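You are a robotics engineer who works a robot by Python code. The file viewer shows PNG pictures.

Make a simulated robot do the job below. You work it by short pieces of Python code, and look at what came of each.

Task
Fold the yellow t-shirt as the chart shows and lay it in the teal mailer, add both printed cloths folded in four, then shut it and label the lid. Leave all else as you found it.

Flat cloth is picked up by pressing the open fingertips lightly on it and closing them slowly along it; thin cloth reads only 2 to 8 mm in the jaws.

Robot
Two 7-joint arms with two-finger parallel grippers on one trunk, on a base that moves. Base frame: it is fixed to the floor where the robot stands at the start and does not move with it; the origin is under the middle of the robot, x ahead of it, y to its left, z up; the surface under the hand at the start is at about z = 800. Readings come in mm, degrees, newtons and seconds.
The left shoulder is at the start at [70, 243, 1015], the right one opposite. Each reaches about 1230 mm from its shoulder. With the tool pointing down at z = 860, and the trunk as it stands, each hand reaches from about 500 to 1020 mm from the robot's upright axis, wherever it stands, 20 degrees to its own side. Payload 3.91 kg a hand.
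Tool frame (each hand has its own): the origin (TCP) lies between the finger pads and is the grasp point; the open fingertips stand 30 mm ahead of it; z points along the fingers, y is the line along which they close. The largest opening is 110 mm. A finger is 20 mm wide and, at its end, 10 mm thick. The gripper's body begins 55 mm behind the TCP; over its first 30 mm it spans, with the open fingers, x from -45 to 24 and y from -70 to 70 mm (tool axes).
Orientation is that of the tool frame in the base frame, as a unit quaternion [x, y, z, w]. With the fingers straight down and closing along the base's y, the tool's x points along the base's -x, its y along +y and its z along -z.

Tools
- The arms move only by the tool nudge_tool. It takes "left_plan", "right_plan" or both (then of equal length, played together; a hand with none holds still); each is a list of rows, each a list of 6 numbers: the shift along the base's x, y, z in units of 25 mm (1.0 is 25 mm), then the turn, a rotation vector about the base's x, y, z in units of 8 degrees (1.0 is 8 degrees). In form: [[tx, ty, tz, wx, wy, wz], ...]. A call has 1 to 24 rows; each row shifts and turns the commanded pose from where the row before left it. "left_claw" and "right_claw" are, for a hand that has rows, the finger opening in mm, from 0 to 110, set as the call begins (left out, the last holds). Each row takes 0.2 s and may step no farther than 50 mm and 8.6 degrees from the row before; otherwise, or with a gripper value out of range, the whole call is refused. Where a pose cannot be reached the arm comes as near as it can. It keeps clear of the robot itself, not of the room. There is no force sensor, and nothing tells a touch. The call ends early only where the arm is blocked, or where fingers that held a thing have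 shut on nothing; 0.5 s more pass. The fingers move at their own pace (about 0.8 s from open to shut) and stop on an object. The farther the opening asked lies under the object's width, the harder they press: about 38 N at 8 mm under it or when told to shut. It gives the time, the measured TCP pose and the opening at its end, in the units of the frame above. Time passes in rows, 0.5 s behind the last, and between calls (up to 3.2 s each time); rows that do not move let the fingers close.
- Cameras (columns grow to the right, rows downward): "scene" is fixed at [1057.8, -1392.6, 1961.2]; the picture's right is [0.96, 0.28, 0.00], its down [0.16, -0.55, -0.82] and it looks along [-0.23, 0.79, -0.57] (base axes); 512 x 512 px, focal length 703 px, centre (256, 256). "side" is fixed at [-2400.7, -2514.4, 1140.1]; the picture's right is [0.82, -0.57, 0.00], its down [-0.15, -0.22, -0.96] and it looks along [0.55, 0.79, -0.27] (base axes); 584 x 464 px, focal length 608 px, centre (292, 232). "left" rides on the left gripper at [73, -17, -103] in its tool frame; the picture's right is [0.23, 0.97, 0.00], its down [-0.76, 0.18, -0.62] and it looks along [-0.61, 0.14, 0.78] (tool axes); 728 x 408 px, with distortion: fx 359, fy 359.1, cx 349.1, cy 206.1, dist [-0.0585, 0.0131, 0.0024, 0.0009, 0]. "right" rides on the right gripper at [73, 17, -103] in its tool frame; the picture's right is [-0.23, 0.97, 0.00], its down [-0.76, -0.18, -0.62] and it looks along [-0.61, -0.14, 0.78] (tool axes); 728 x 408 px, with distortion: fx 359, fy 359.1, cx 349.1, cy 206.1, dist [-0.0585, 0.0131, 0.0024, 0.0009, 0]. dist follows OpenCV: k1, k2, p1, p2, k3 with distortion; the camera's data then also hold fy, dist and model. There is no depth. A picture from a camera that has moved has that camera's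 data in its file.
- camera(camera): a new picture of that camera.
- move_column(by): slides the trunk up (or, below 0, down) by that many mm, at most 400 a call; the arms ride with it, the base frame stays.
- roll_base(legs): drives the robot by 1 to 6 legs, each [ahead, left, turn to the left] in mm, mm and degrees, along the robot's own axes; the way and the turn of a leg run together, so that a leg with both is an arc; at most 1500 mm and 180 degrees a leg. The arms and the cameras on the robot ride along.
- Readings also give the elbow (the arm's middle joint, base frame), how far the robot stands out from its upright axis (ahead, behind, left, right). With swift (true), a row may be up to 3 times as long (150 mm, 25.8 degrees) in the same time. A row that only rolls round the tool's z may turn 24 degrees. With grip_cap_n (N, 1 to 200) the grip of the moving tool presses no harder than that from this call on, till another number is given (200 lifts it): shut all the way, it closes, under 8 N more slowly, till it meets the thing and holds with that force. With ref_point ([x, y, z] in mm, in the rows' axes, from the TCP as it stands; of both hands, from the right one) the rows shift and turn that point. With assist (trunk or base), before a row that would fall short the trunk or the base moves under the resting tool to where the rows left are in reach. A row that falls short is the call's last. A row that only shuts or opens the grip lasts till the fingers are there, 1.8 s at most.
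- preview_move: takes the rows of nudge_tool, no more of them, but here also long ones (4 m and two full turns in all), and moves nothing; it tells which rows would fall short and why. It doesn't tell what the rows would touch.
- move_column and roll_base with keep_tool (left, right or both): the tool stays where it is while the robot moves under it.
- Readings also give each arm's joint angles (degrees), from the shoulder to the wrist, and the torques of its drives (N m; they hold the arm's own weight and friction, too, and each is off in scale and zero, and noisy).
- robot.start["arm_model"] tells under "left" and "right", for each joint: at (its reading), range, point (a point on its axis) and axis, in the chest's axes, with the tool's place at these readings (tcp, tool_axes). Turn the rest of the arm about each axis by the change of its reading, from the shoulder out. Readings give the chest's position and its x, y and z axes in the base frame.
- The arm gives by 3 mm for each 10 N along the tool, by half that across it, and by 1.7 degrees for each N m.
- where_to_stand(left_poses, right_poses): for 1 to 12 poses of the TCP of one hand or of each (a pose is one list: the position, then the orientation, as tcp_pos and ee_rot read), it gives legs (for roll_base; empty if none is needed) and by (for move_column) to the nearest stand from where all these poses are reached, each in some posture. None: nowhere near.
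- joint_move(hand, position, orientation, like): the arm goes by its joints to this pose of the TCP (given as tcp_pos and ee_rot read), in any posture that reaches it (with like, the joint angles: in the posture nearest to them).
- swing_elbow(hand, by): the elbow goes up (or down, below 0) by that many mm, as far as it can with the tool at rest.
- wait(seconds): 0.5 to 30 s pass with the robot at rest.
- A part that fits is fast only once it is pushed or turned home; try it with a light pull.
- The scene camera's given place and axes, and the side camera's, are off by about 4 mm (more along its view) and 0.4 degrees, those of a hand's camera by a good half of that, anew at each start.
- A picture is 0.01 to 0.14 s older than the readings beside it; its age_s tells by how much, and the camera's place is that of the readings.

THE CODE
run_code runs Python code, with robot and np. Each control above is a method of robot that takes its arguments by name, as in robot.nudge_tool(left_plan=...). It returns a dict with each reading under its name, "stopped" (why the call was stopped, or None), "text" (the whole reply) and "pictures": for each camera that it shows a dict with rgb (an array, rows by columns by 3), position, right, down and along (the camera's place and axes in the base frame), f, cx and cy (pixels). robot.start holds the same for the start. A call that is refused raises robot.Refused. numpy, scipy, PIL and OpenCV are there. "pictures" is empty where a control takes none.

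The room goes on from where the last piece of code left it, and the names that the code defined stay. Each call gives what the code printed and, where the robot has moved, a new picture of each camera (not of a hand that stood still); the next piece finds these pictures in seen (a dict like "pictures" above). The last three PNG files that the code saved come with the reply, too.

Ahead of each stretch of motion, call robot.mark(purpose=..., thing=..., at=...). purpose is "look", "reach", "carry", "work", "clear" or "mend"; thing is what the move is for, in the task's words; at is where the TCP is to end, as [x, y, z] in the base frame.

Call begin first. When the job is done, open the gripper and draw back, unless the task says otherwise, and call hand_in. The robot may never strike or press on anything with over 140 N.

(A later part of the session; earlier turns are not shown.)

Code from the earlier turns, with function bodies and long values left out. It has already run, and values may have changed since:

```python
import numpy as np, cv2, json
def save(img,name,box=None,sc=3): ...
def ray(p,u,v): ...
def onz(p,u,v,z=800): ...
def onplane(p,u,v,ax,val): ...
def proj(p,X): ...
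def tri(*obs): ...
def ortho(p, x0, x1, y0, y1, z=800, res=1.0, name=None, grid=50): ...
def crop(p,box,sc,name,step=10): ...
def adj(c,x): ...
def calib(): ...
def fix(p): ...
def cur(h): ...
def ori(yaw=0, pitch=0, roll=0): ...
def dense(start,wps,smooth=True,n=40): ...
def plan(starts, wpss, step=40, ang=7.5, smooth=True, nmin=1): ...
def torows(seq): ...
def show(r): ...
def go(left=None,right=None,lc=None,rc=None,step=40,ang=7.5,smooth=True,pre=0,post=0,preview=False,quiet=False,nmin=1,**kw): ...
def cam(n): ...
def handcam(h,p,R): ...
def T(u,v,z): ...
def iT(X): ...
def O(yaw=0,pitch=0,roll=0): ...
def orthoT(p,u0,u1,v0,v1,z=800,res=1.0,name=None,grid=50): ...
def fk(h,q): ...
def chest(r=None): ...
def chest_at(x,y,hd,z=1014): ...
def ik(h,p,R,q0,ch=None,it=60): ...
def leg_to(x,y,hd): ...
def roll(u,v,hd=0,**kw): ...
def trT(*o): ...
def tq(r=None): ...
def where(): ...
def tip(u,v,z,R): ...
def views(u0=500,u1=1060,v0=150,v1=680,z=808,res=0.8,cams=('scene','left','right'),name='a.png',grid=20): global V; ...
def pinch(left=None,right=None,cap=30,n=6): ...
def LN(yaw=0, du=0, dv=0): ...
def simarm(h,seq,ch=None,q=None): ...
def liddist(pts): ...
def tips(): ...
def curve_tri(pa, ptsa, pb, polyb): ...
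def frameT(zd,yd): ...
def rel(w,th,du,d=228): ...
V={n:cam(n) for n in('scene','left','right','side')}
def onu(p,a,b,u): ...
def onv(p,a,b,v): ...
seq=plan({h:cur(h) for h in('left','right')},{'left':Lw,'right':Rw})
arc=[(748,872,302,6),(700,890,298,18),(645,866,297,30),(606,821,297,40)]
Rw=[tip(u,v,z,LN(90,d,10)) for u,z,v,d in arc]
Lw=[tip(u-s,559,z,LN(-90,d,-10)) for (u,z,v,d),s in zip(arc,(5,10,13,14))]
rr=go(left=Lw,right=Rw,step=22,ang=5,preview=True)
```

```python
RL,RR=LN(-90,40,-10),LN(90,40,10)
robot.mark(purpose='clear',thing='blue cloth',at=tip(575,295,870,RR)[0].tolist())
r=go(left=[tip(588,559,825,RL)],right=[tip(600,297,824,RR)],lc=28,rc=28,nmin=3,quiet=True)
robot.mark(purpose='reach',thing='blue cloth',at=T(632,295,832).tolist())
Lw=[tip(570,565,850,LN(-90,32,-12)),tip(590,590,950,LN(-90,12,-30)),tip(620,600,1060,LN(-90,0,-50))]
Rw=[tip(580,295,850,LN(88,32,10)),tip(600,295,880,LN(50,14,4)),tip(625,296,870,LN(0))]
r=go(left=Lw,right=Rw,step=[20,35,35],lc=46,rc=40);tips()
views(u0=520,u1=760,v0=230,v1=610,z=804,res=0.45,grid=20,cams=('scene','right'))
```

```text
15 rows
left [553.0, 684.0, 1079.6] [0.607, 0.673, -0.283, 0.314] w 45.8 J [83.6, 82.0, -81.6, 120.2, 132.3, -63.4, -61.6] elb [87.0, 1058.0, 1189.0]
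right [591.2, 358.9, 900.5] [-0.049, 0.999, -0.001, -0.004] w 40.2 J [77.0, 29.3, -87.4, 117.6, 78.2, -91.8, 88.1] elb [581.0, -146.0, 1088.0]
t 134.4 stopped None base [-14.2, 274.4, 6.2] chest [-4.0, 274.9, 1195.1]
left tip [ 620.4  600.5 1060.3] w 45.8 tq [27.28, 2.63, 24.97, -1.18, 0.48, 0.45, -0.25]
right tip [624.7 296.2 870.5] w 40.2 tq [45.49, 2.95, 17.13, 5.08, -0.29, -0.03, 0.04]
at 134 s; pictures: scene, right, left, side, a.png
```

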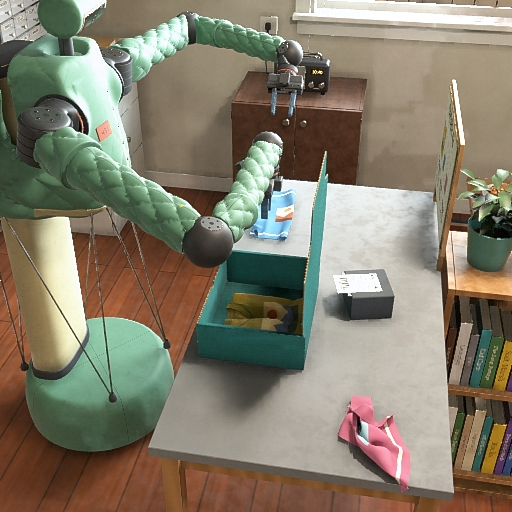

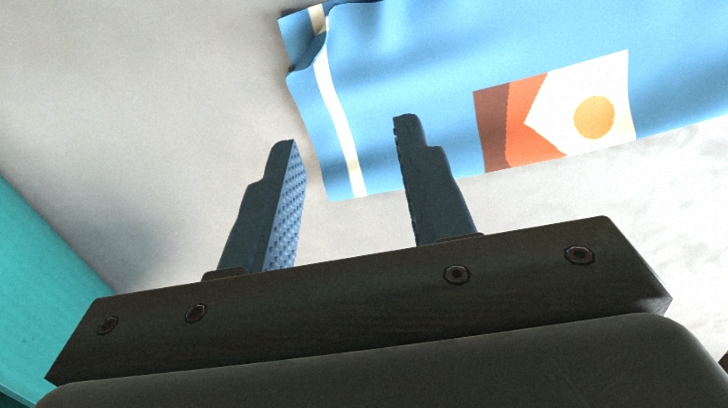

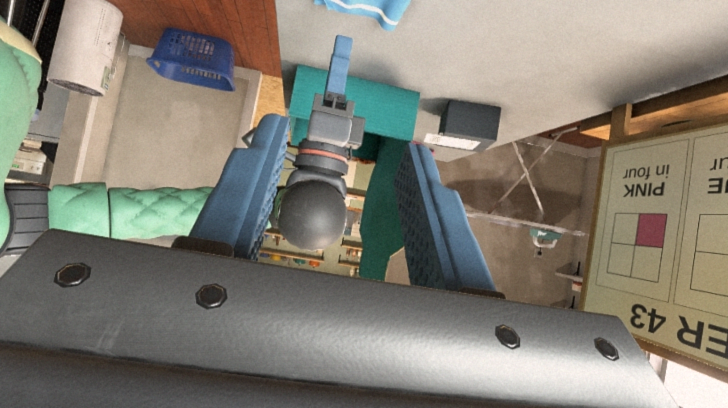

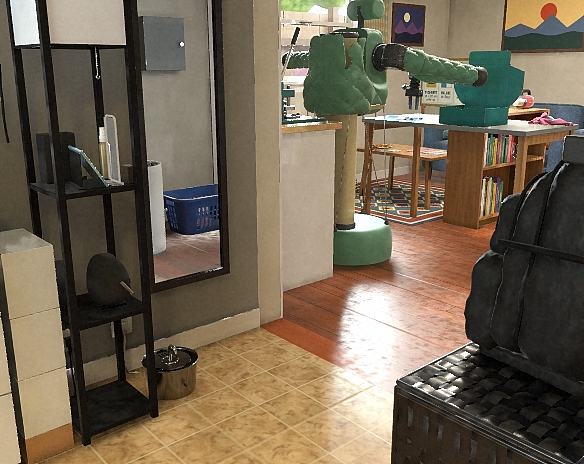

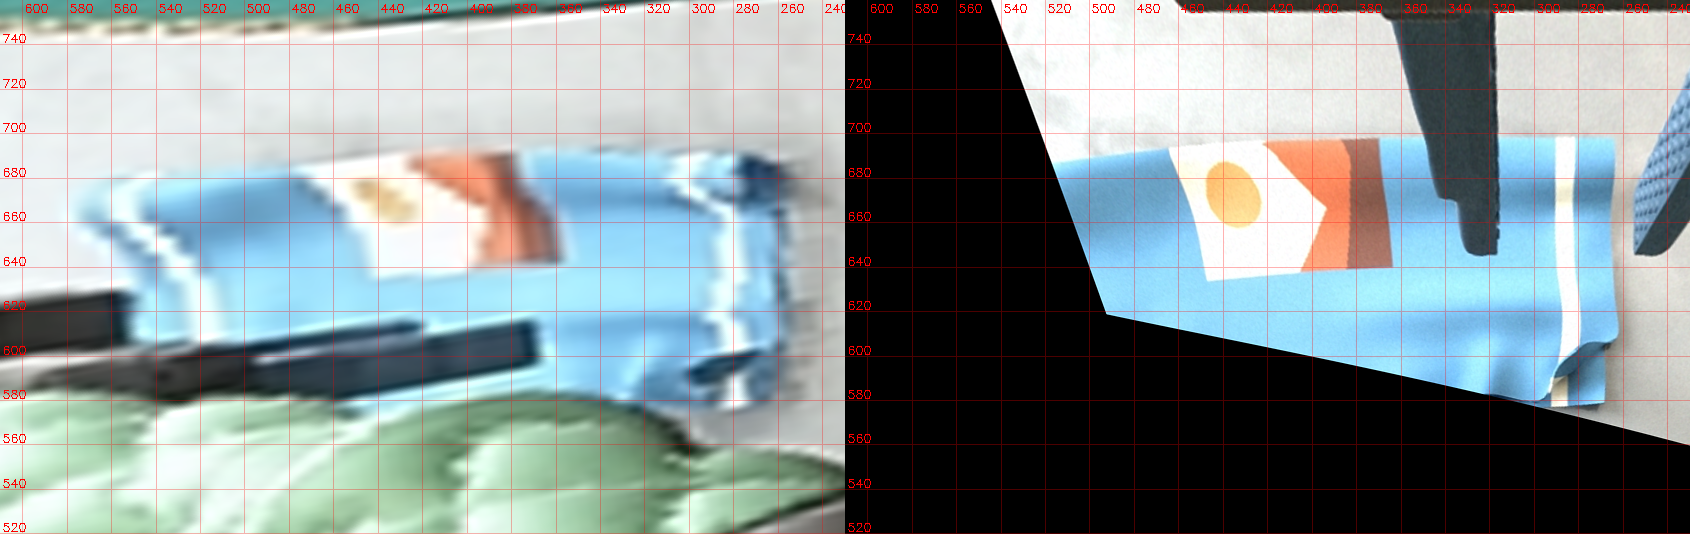

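```python
crop(V['scene'],(240,175,310,250),14,'a.png',10)
crop(V['right'],(250,0,728,220),3,'b.png',20)
pl=cam('left');crop(pl,(290,0,440,60),8,'c.png',10)
```

```text
a.png box (240, 175, 310, 250) scale 14
b.png box (250, 0, 728, 220) scale 3
c.png box (290, 0, 440, 60) scale 8
at 134 s; pictures: a.png, b.png, c.png
```

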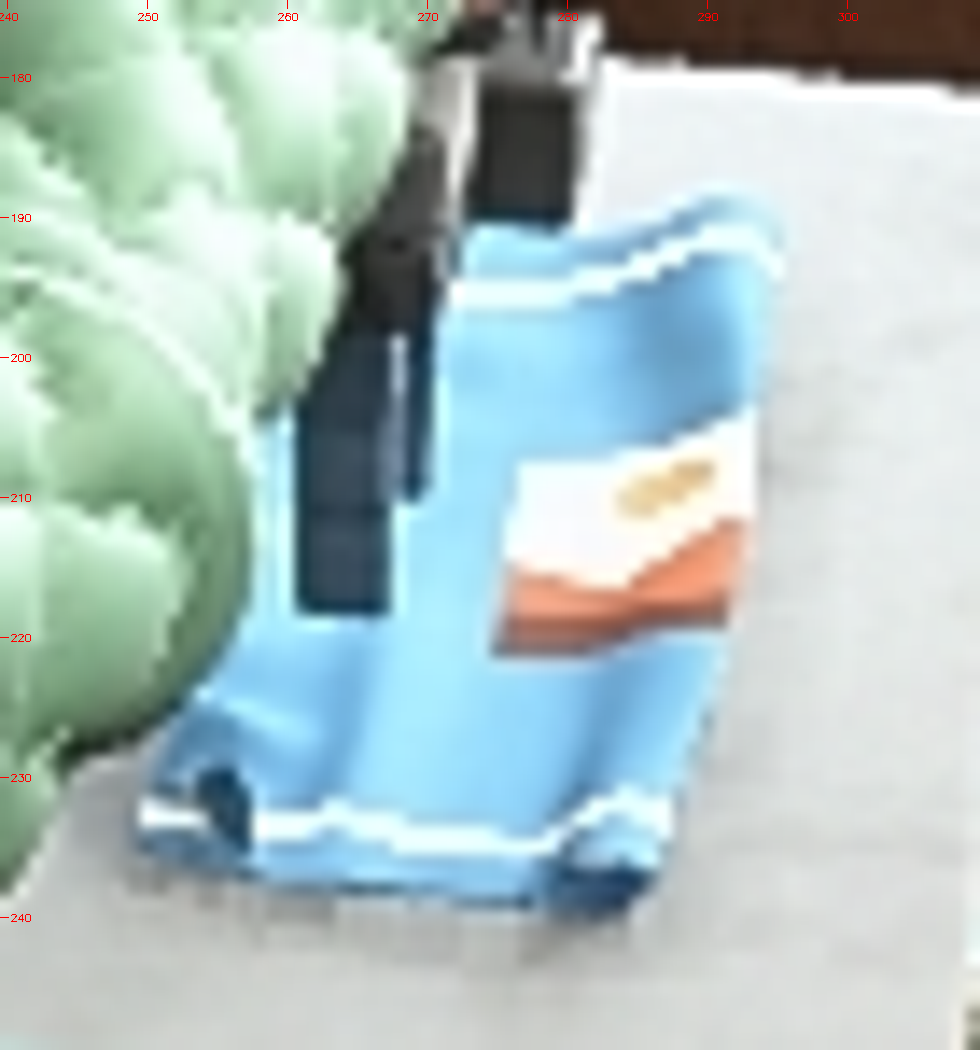

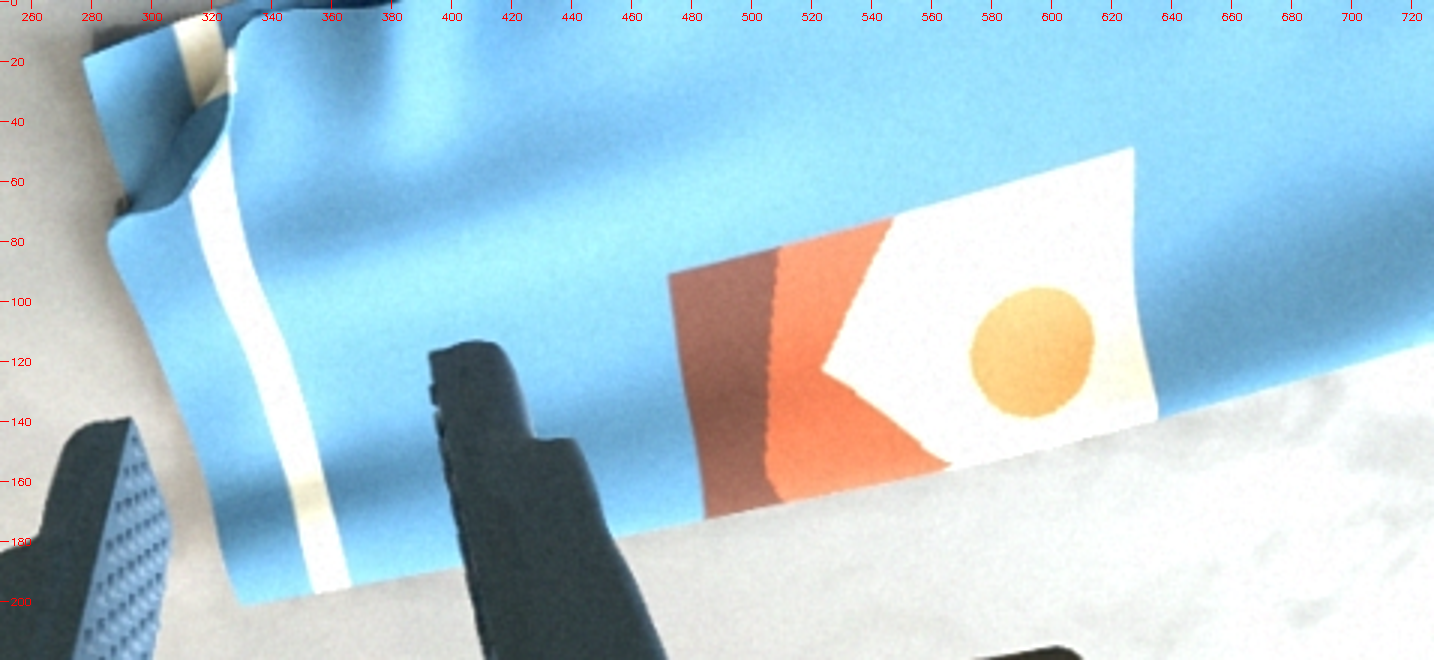

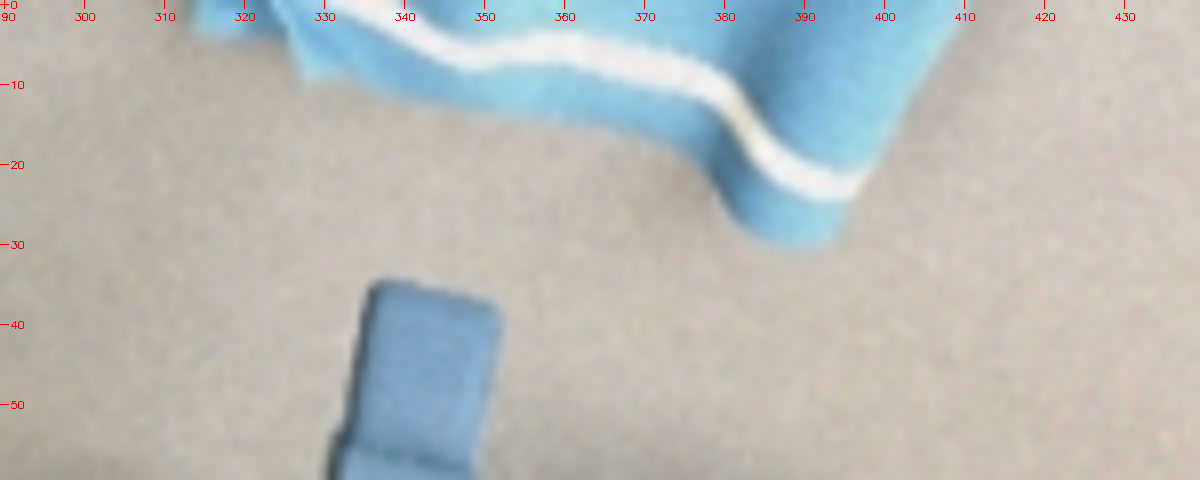

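```python
RR=LN(3)
r=go(right=[tip(634,289,814,RR),tip(634,289,800,RR)],step=[22,6],rc=40,quiet=True);tips()
robot.mark(purpose='work',thing='blue cloth',at=T(624,495,850).tolist())
pinch(right=1);tips()
views(u0=520,u1=760,v0=230,v1=610,z=804,res=0.45,grid=20,cams=('scene','right'))
arc=[(633,298,838,-2),(631,335,885,-8),(629,390,902,-14),(626,448,876,-21),(624,483,830,-27)]
Rw=[tip(u,v,z,LN(3,0,d)) for u,v,z,d in arc];go(right=Rw,step=24,preview=True);
```

```text
left tip [ 619.9  599.9 1060.2] w 45.8 tq [28.19, 2.9, 24.88, -1.25, 0.53, 0.27, -0.17]
right tip [634.2 289.1 802.3] w 40.2 tq [40.65, 4.15, 14.12, 4.67, -0.45, -0.2, 0.0]
pinch None 45.8 2.4
left tip [ 620.2  599.9 1060.1] w 45.8 tq [28.48, 3.22, 24.97, -1.32, 0.61, 0.35, -0.27]
right tip [634.7 289.5 802.5] w 2.4 tq [39.76, 4.46, 13.61, 4.26, -0.44, -0.21, -0.01]
12 rows; right hand would fall short: row 11, 12 (row 11: the arm would meet the other arm; short by 3.0 mm and 0.0 degrees; another posture of the arm reaches the last pose; with assist the robot looks for a place from which the rows are in reach)
at 138 s; pictures: scene, right, side, a.png
```

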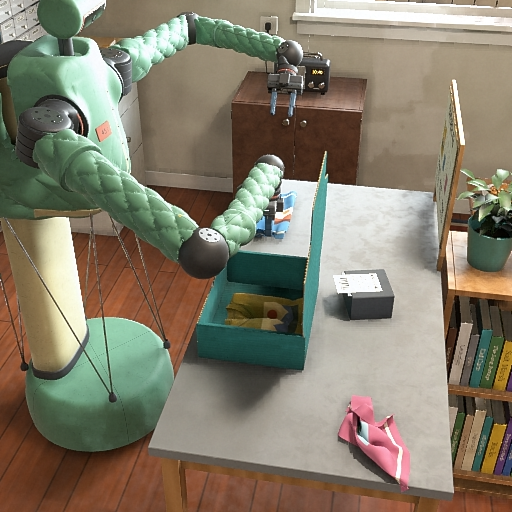

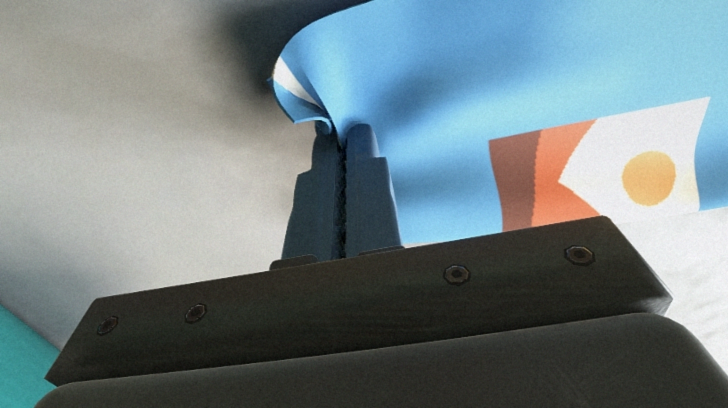

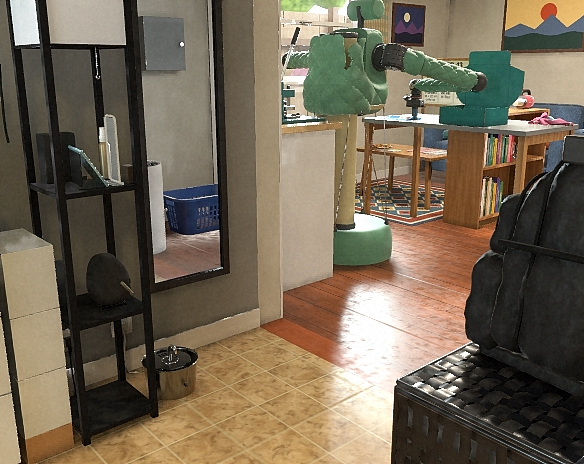

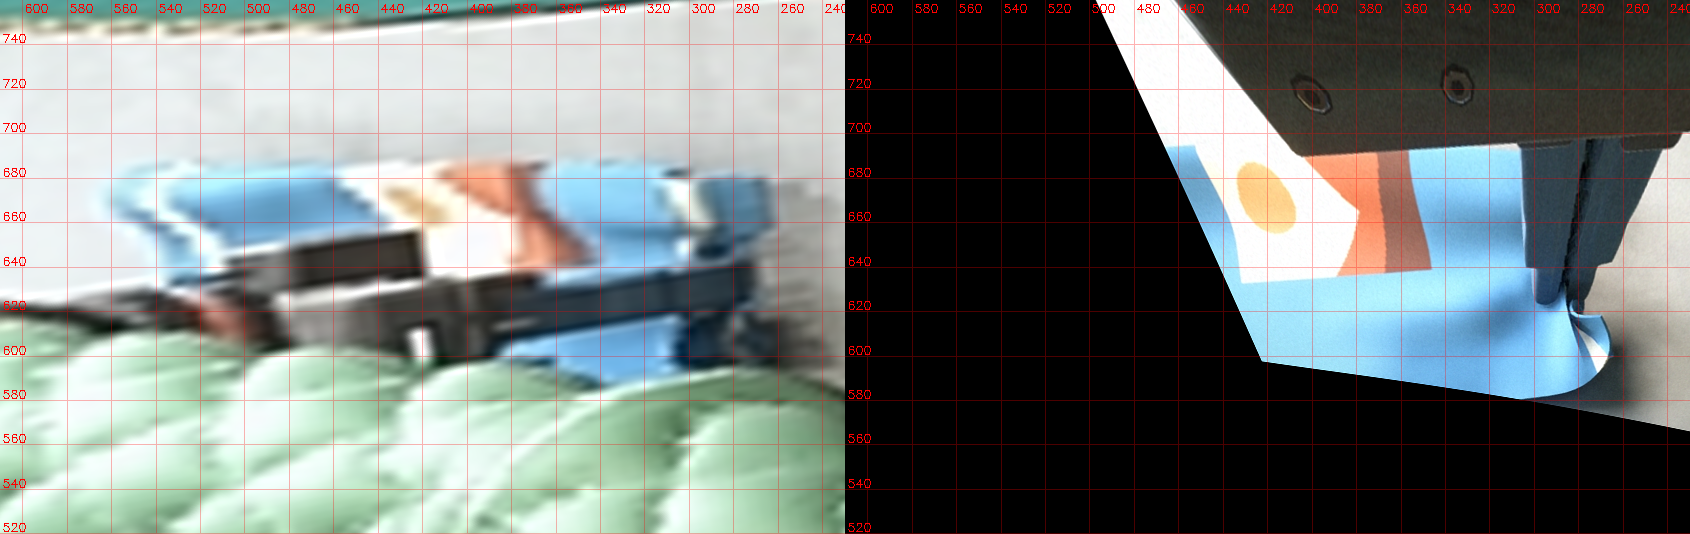

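```python
crop(V['right'],(250,0,420,170),6,'b.png',10)
arc=[(633,298,838,-2),(631,335,885,-8),(629,385,900,-14)]
Rw=[tip(u,v,z,LN(3,0,d)) for u,v,z,d in arc]
RL=LN(-90,0,-50);Lw=[tip(620,620,1070,RL),tip(620,650,1085,RL),tip(620,680,1100,RL)]
r=go(left=Lw,right=Rw,step=22,grip_cap_n=200);tips()
V={n:cam(n) for n in('scene','right','left')}
crop(V['scene'],(235,165,315,250),12,'a.png',10)
```

```text
b.png box (250, 0, 420, 170) scale 6
7 rows
left [544.9, 763.5, 1119.2] [0.606, 0.674, -0.283, 0.313] w 45.8 J [84.9, 86.0, -78.3, 114.9, 136.6, -72.5, -65.8] elb [50.0, 1060.0, 1195.0]
right [585.3, 454.5, 926.3] [-0.074, 0.99, -0.12, 0.002] w 2.2 J [85.5, 14.2, -93.7, 107.6, 85.0, -100.2, 91.1] elb [620.0, -5.0, 1149.0]
t 140.2 stopped None base [-14.2, 274.4, 6.1] chest [-4.2, 277.8, 1192.9]
left tip [ 620.5  680.5 1099.9] w 45.8 tq [26.36, 2.67, 26.35, -1.51, 0.54, 0.29, -0.26]
right tip [628.8 384.8 897.2] w 2.2 tq [47.69, 1.47, 18.88, 3.16, -0.28, -0.4, 0.03]
a.png box (235, 165, 315, 250) scale 12
at 140 s; pictures: scene, right, left, side, b.png, a.png
```

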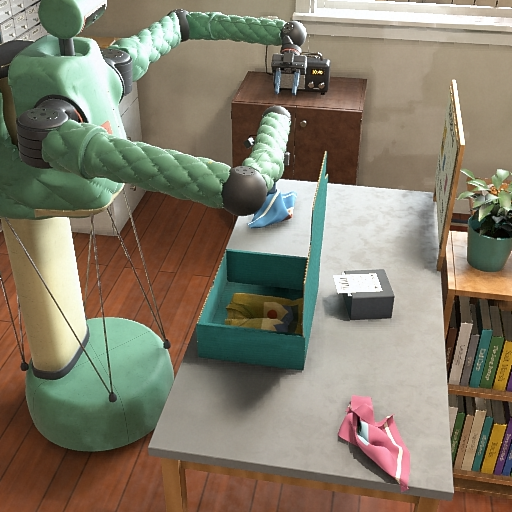

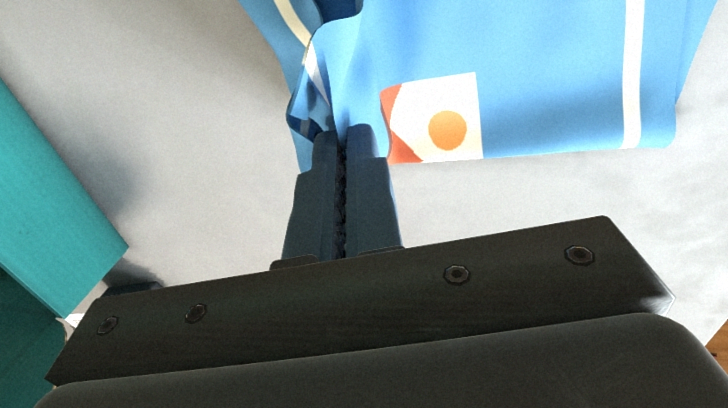

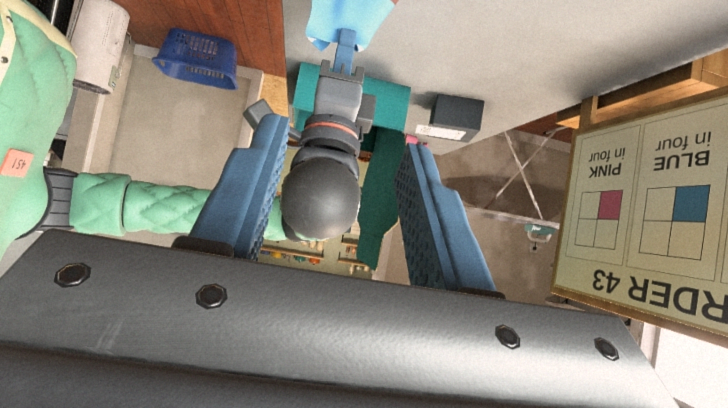

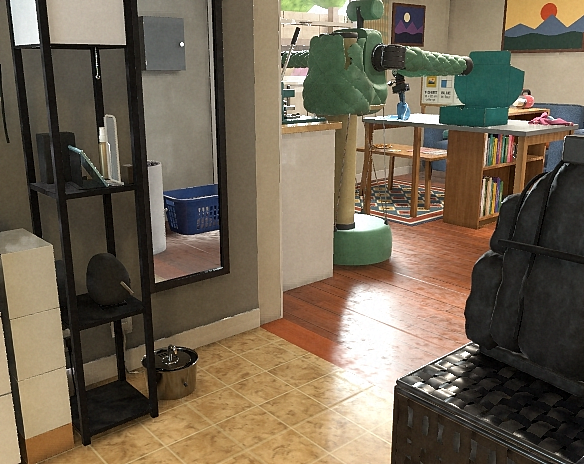

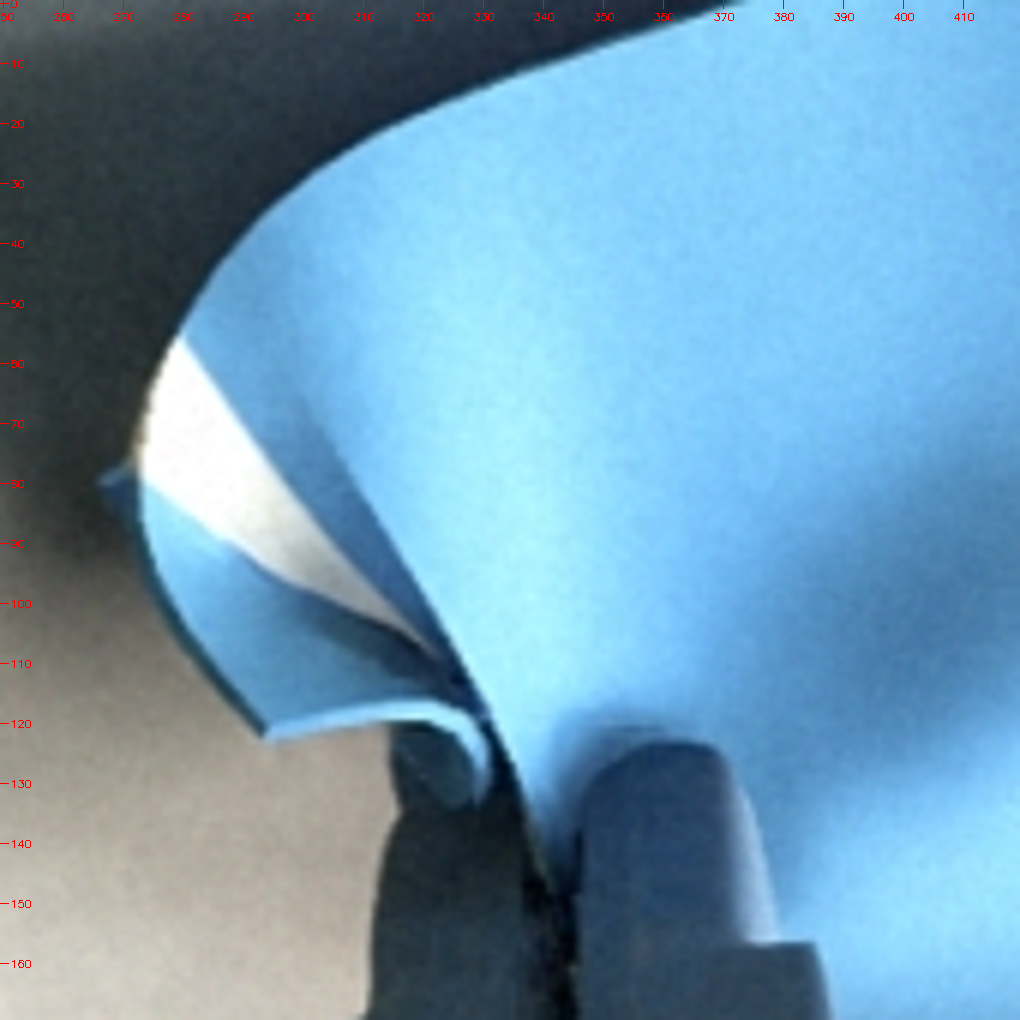

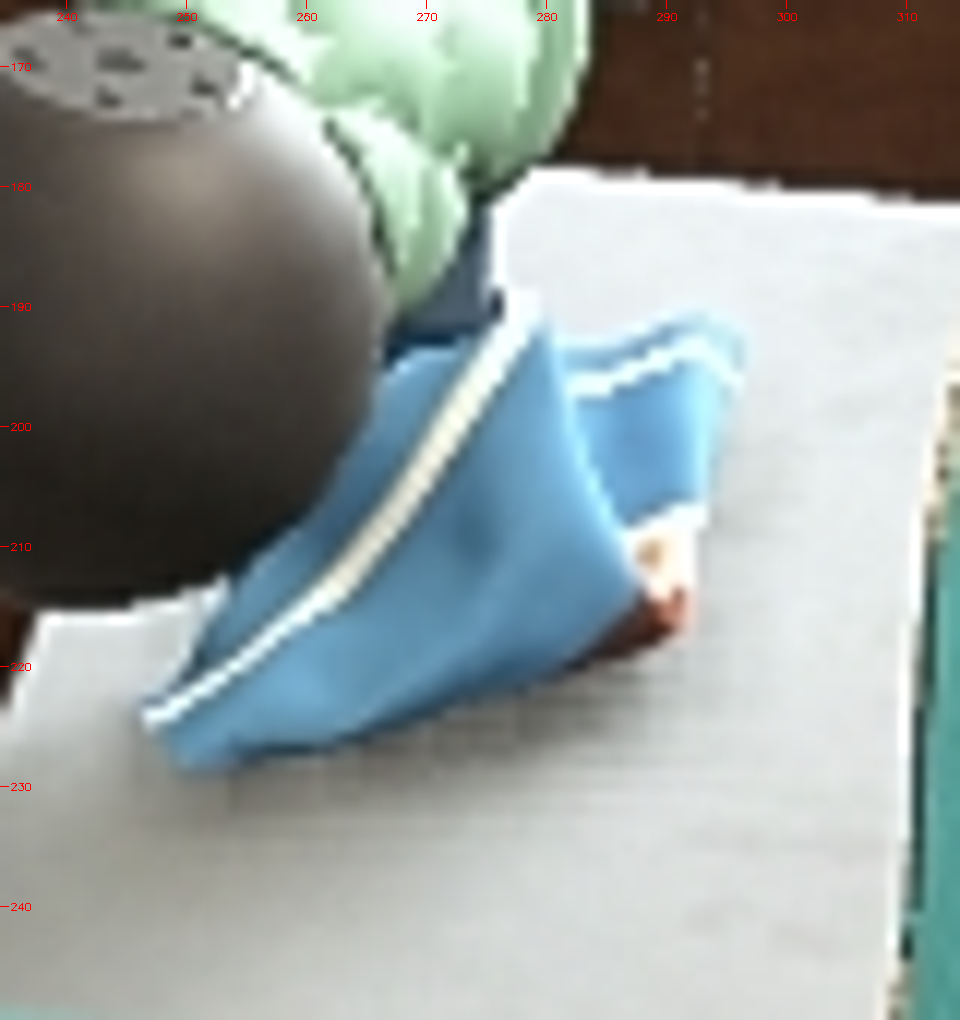

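```python
arc=[(631,338,882,-3),(633,302,845,10),(634,286,817,22)]
Rw=[tip(u,v,z,LN(3,0,d)) for u,v,z,d in arc]
robot.mark(purpose='mend',thing='blue cloth',at=Rw[-1][0].tolist())
r=go(right=Rw,step=20,quiet=True)
r=go(right=[tip(634,281,819,LN(3,0,22)),tip(632,268,835,LN(3,0,16)),tip(628,268,860,LN(3,0,3))],step=[3,12,18],rc=44,quiet=True);tips()
views(u0=520,u1=760,v0=200,v1=580,z=804,res=0.45,grid=20,cams=('scene','right'))
crop(V['right'],(250,0,728,220),3,'b.png',20)
```

```text
left tip [ 620.7  680.3 1099.3] w 45.8 tq [26.76, 2.05, 26.51, -1.39, 0.58, 0.44, -0.29]
right tip [628.6 268.1 859.9] w 44.4 tq [43.44, 3.84, 18.0, 4.97, -0.17, -0.02, 0.0]
b.png box (250, 0, 728, 220) scale 3
at 144 s; pictures: scene, right, side, a.png, b.png
```

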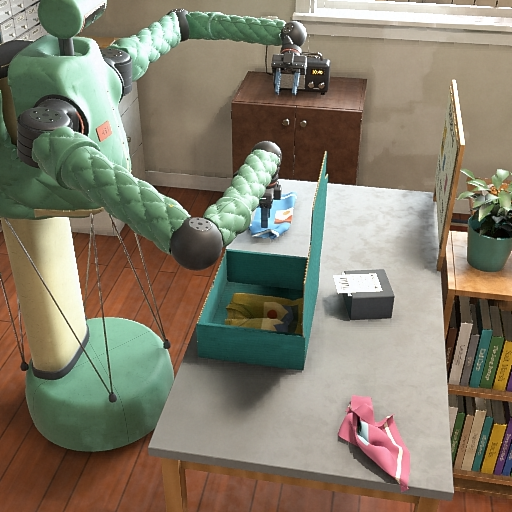

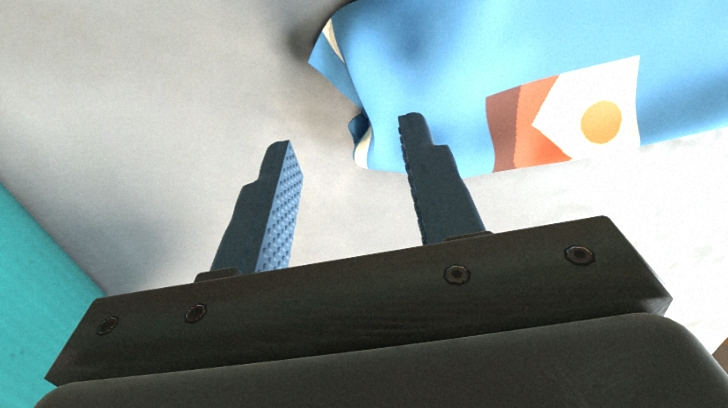

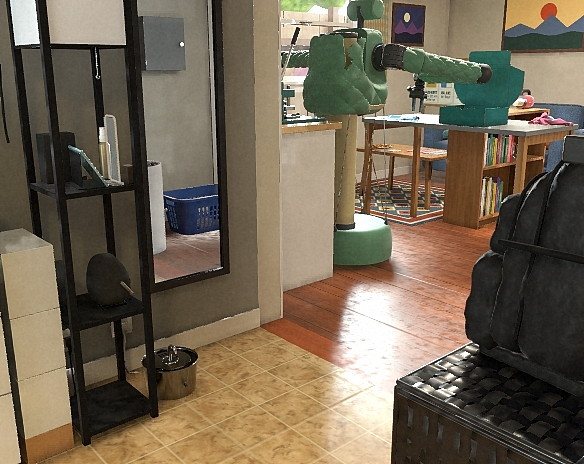

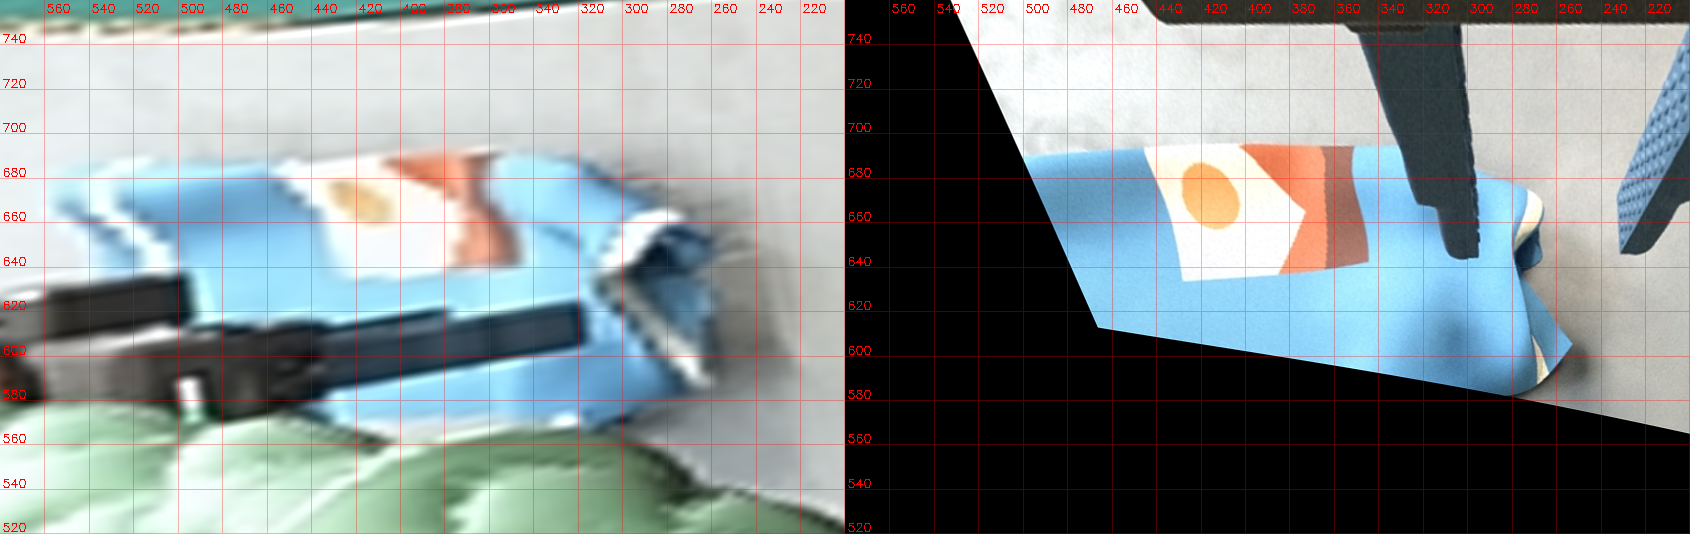

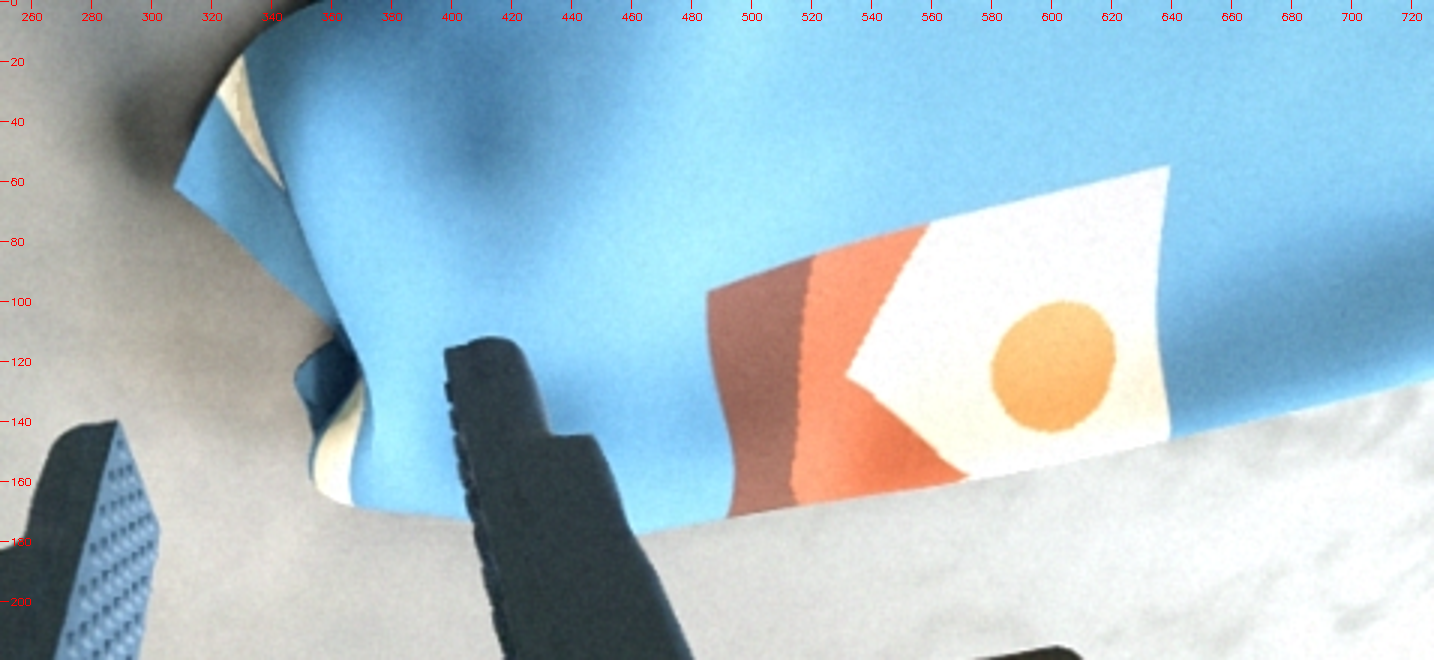

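```python
def avgcam(n,k=6):
    ps=[cam(n) for _ in range(k)];p=dict(ps[0]);p['rgb']=np.mean([q['rgb'].astype(float) for q in ps],0).round().astype(np.uint8);return p
sc=avgcam('scene');crop(sc,(238,185,308,250),15,'a.png',10)
crop(avgcam('side'),(385,100,435,130),20,'b.png',10)
crop(cam('left'),(270,0,440,70),7,'c.png',10)
```

```text
a.png box (238, 185, 308, 250) scale 15
b.png box (385, 100, 435, 130) scale 20
c.png box (270, 0, 440, 70) scale 7
at 144 s; pictures: a.png, b.png, c.png
```

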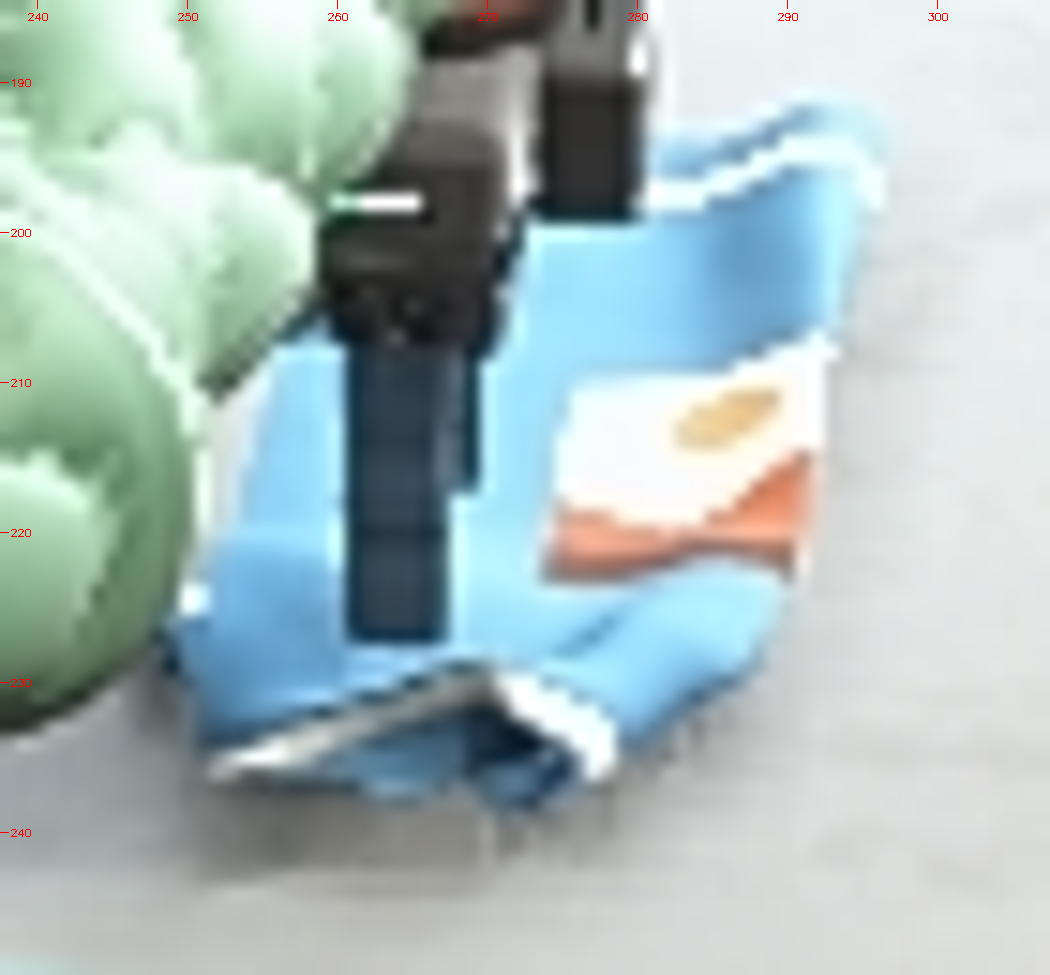

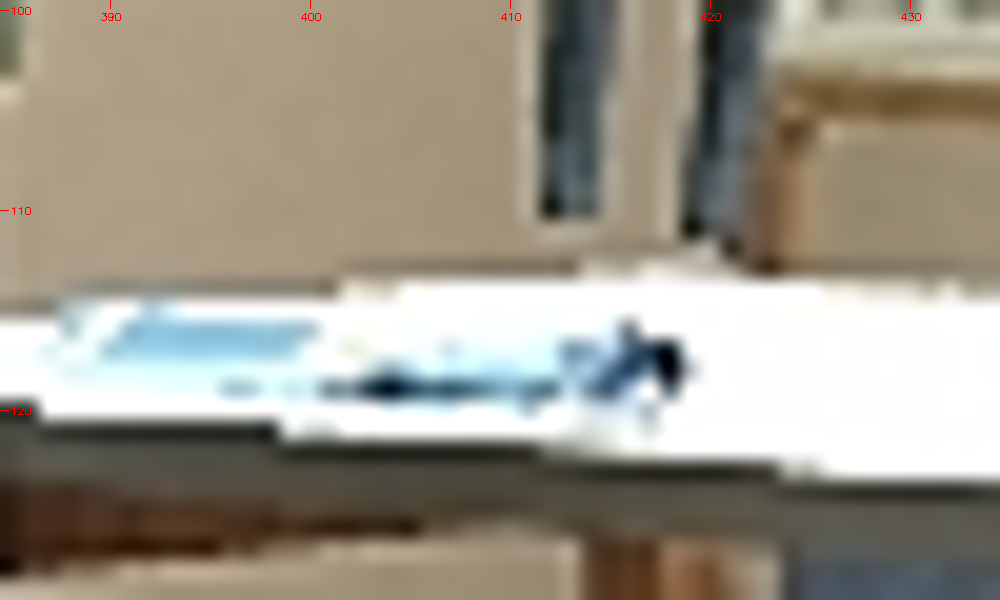

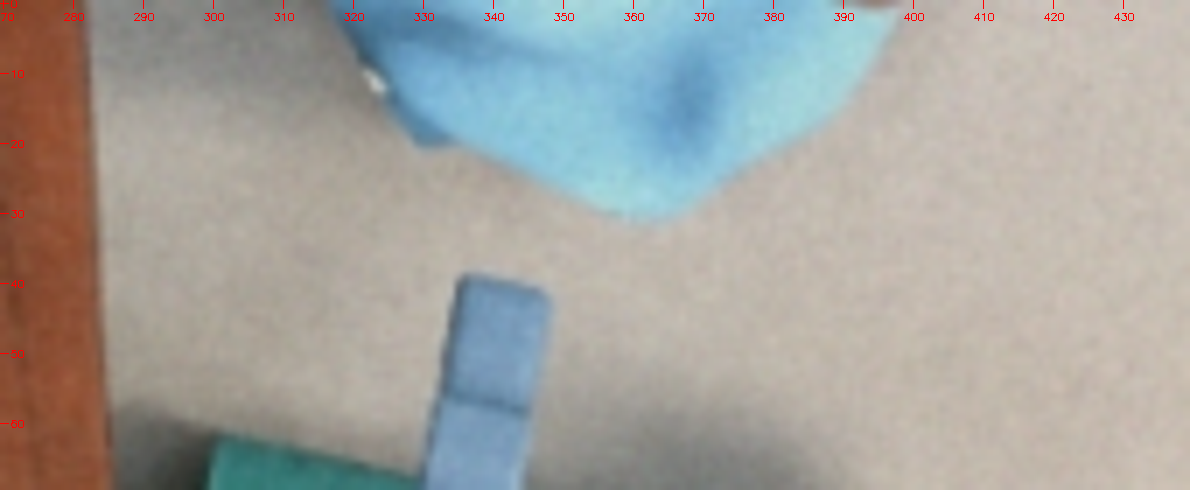

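```python
robot.mark(purpose='mend',thing='blue cloth',at=T(618,482,832).tolist())
Lw=[tip(615,580,1000,LN(-50,0,-28)),tip(605,485,875,LN(0))]
Rw=[tip(625,150,990,LN(2)),tip(620,-60,1040,LN(0))]
r=go(left=Lw,right=Rw,step=42,lc=18);tips()
views(u0=520,u1=760,v0=200,v1=680,z=804,res=0.55,grid=20,cams=('scene','left'))
```

```text
14 rows
left [550.6, 545.1, 907.1] [-0.053, 0.999, 0.003, 0.001] w 17.8 J [86.6, 56.8, -97.8, 128.6, 81.3, -82.9, 72.6] elb [310.0, 983.0, 1169.0]
right [622.5, 4.0, 1069.5] [-0.051, 0.999, 0.003, 0.0] w 44.4 J [89.3, 68.4, -80.4, 126.3, 94.9, -96.9, 58.2] elb [364.0, -426.0, 1197.0]
t 147.8 stopped None base [-14.2, 274.4, 6.2] chest [-3.8, 270.3, 1193.2]
left tip [603.8 485.8 877.1] w 17.8 tq [41.32, 0.66, 22.39, 0.38, 0.01, 0.14, -0.29]
right tip [ 619.6  -59.8 1039.5] w 44.4 tq [31.32, 2.34, 16.92, 0.45, -0.2, -0.2, 0.05]
at 148 s; pictures: scene, right, left, side, a.png
```

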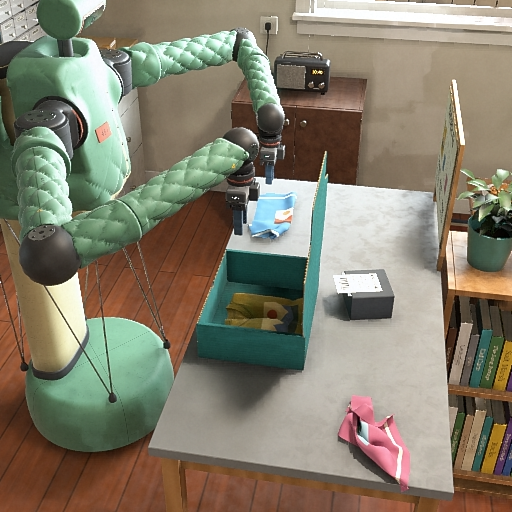

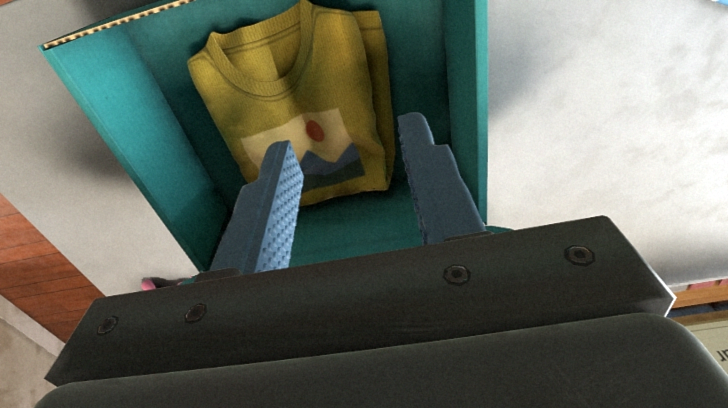

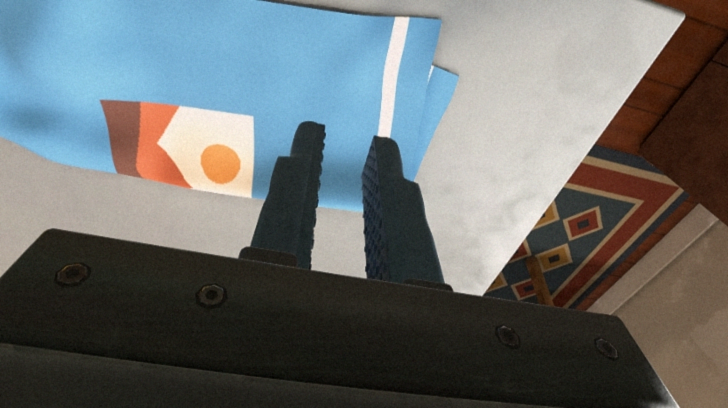

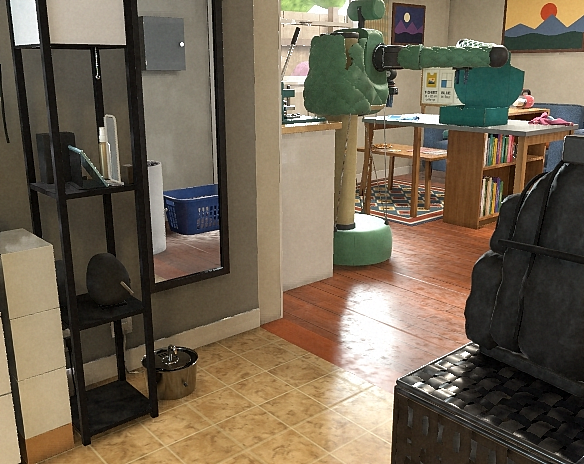

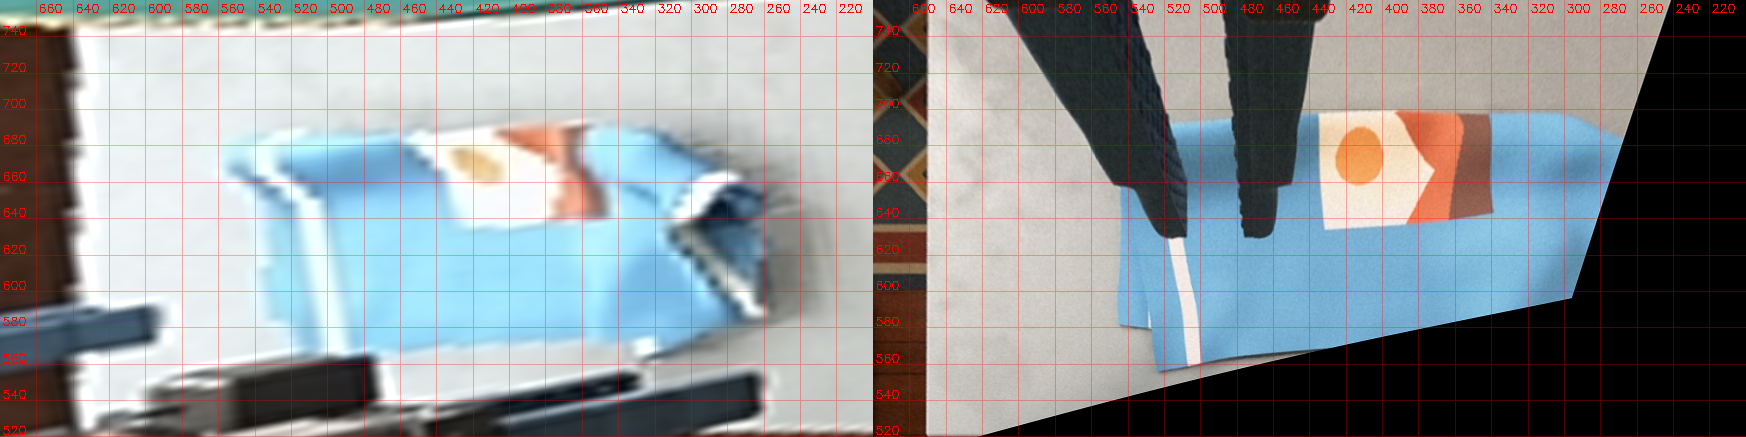

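```python
RL=LN(0)
r=go(left=[tip(622,482,816,RL),tip(622,482,800.8,RL)],step=[25,7],quiet=True);tips()
robot.mark(purpose='mend',thing='blue cloth',at=T(622,623,832).tolist())
p0=cur('left')[0]
r=go(left=[(p0+T(0,141,0),RL)],step=18,quiet=True);tips()
views(u0=520,u1=760,v0=330,v1=720,z=804,res=0.5,grid=20,cams=('scene','left'))
```

```text
left tip [622.7 482.  802. ] w 17.8 tq [40.71, 1.91, 19.89, 2.23, 0.06, 0.09, -0.22]
right tip [ 619.7  -59.8 1039.6] w 44.4 tq [30.18, 2.0, 16.76, 0.59, -0.35, -0.04, 0.02]
left tip [622.3 623.1 801.8] w 17.8 tq [32.04, 4.0, 18.27, -0.18, -0.42, -0.26, -0.29]
right tip [ 619.5  -59.1 1039.6] w 44.4 tq [31.59, 1.98, 17.14, -0.09, -0.16, -0.23, 0.05]
at 151 s; pictures: scene, left, side, a.png
```

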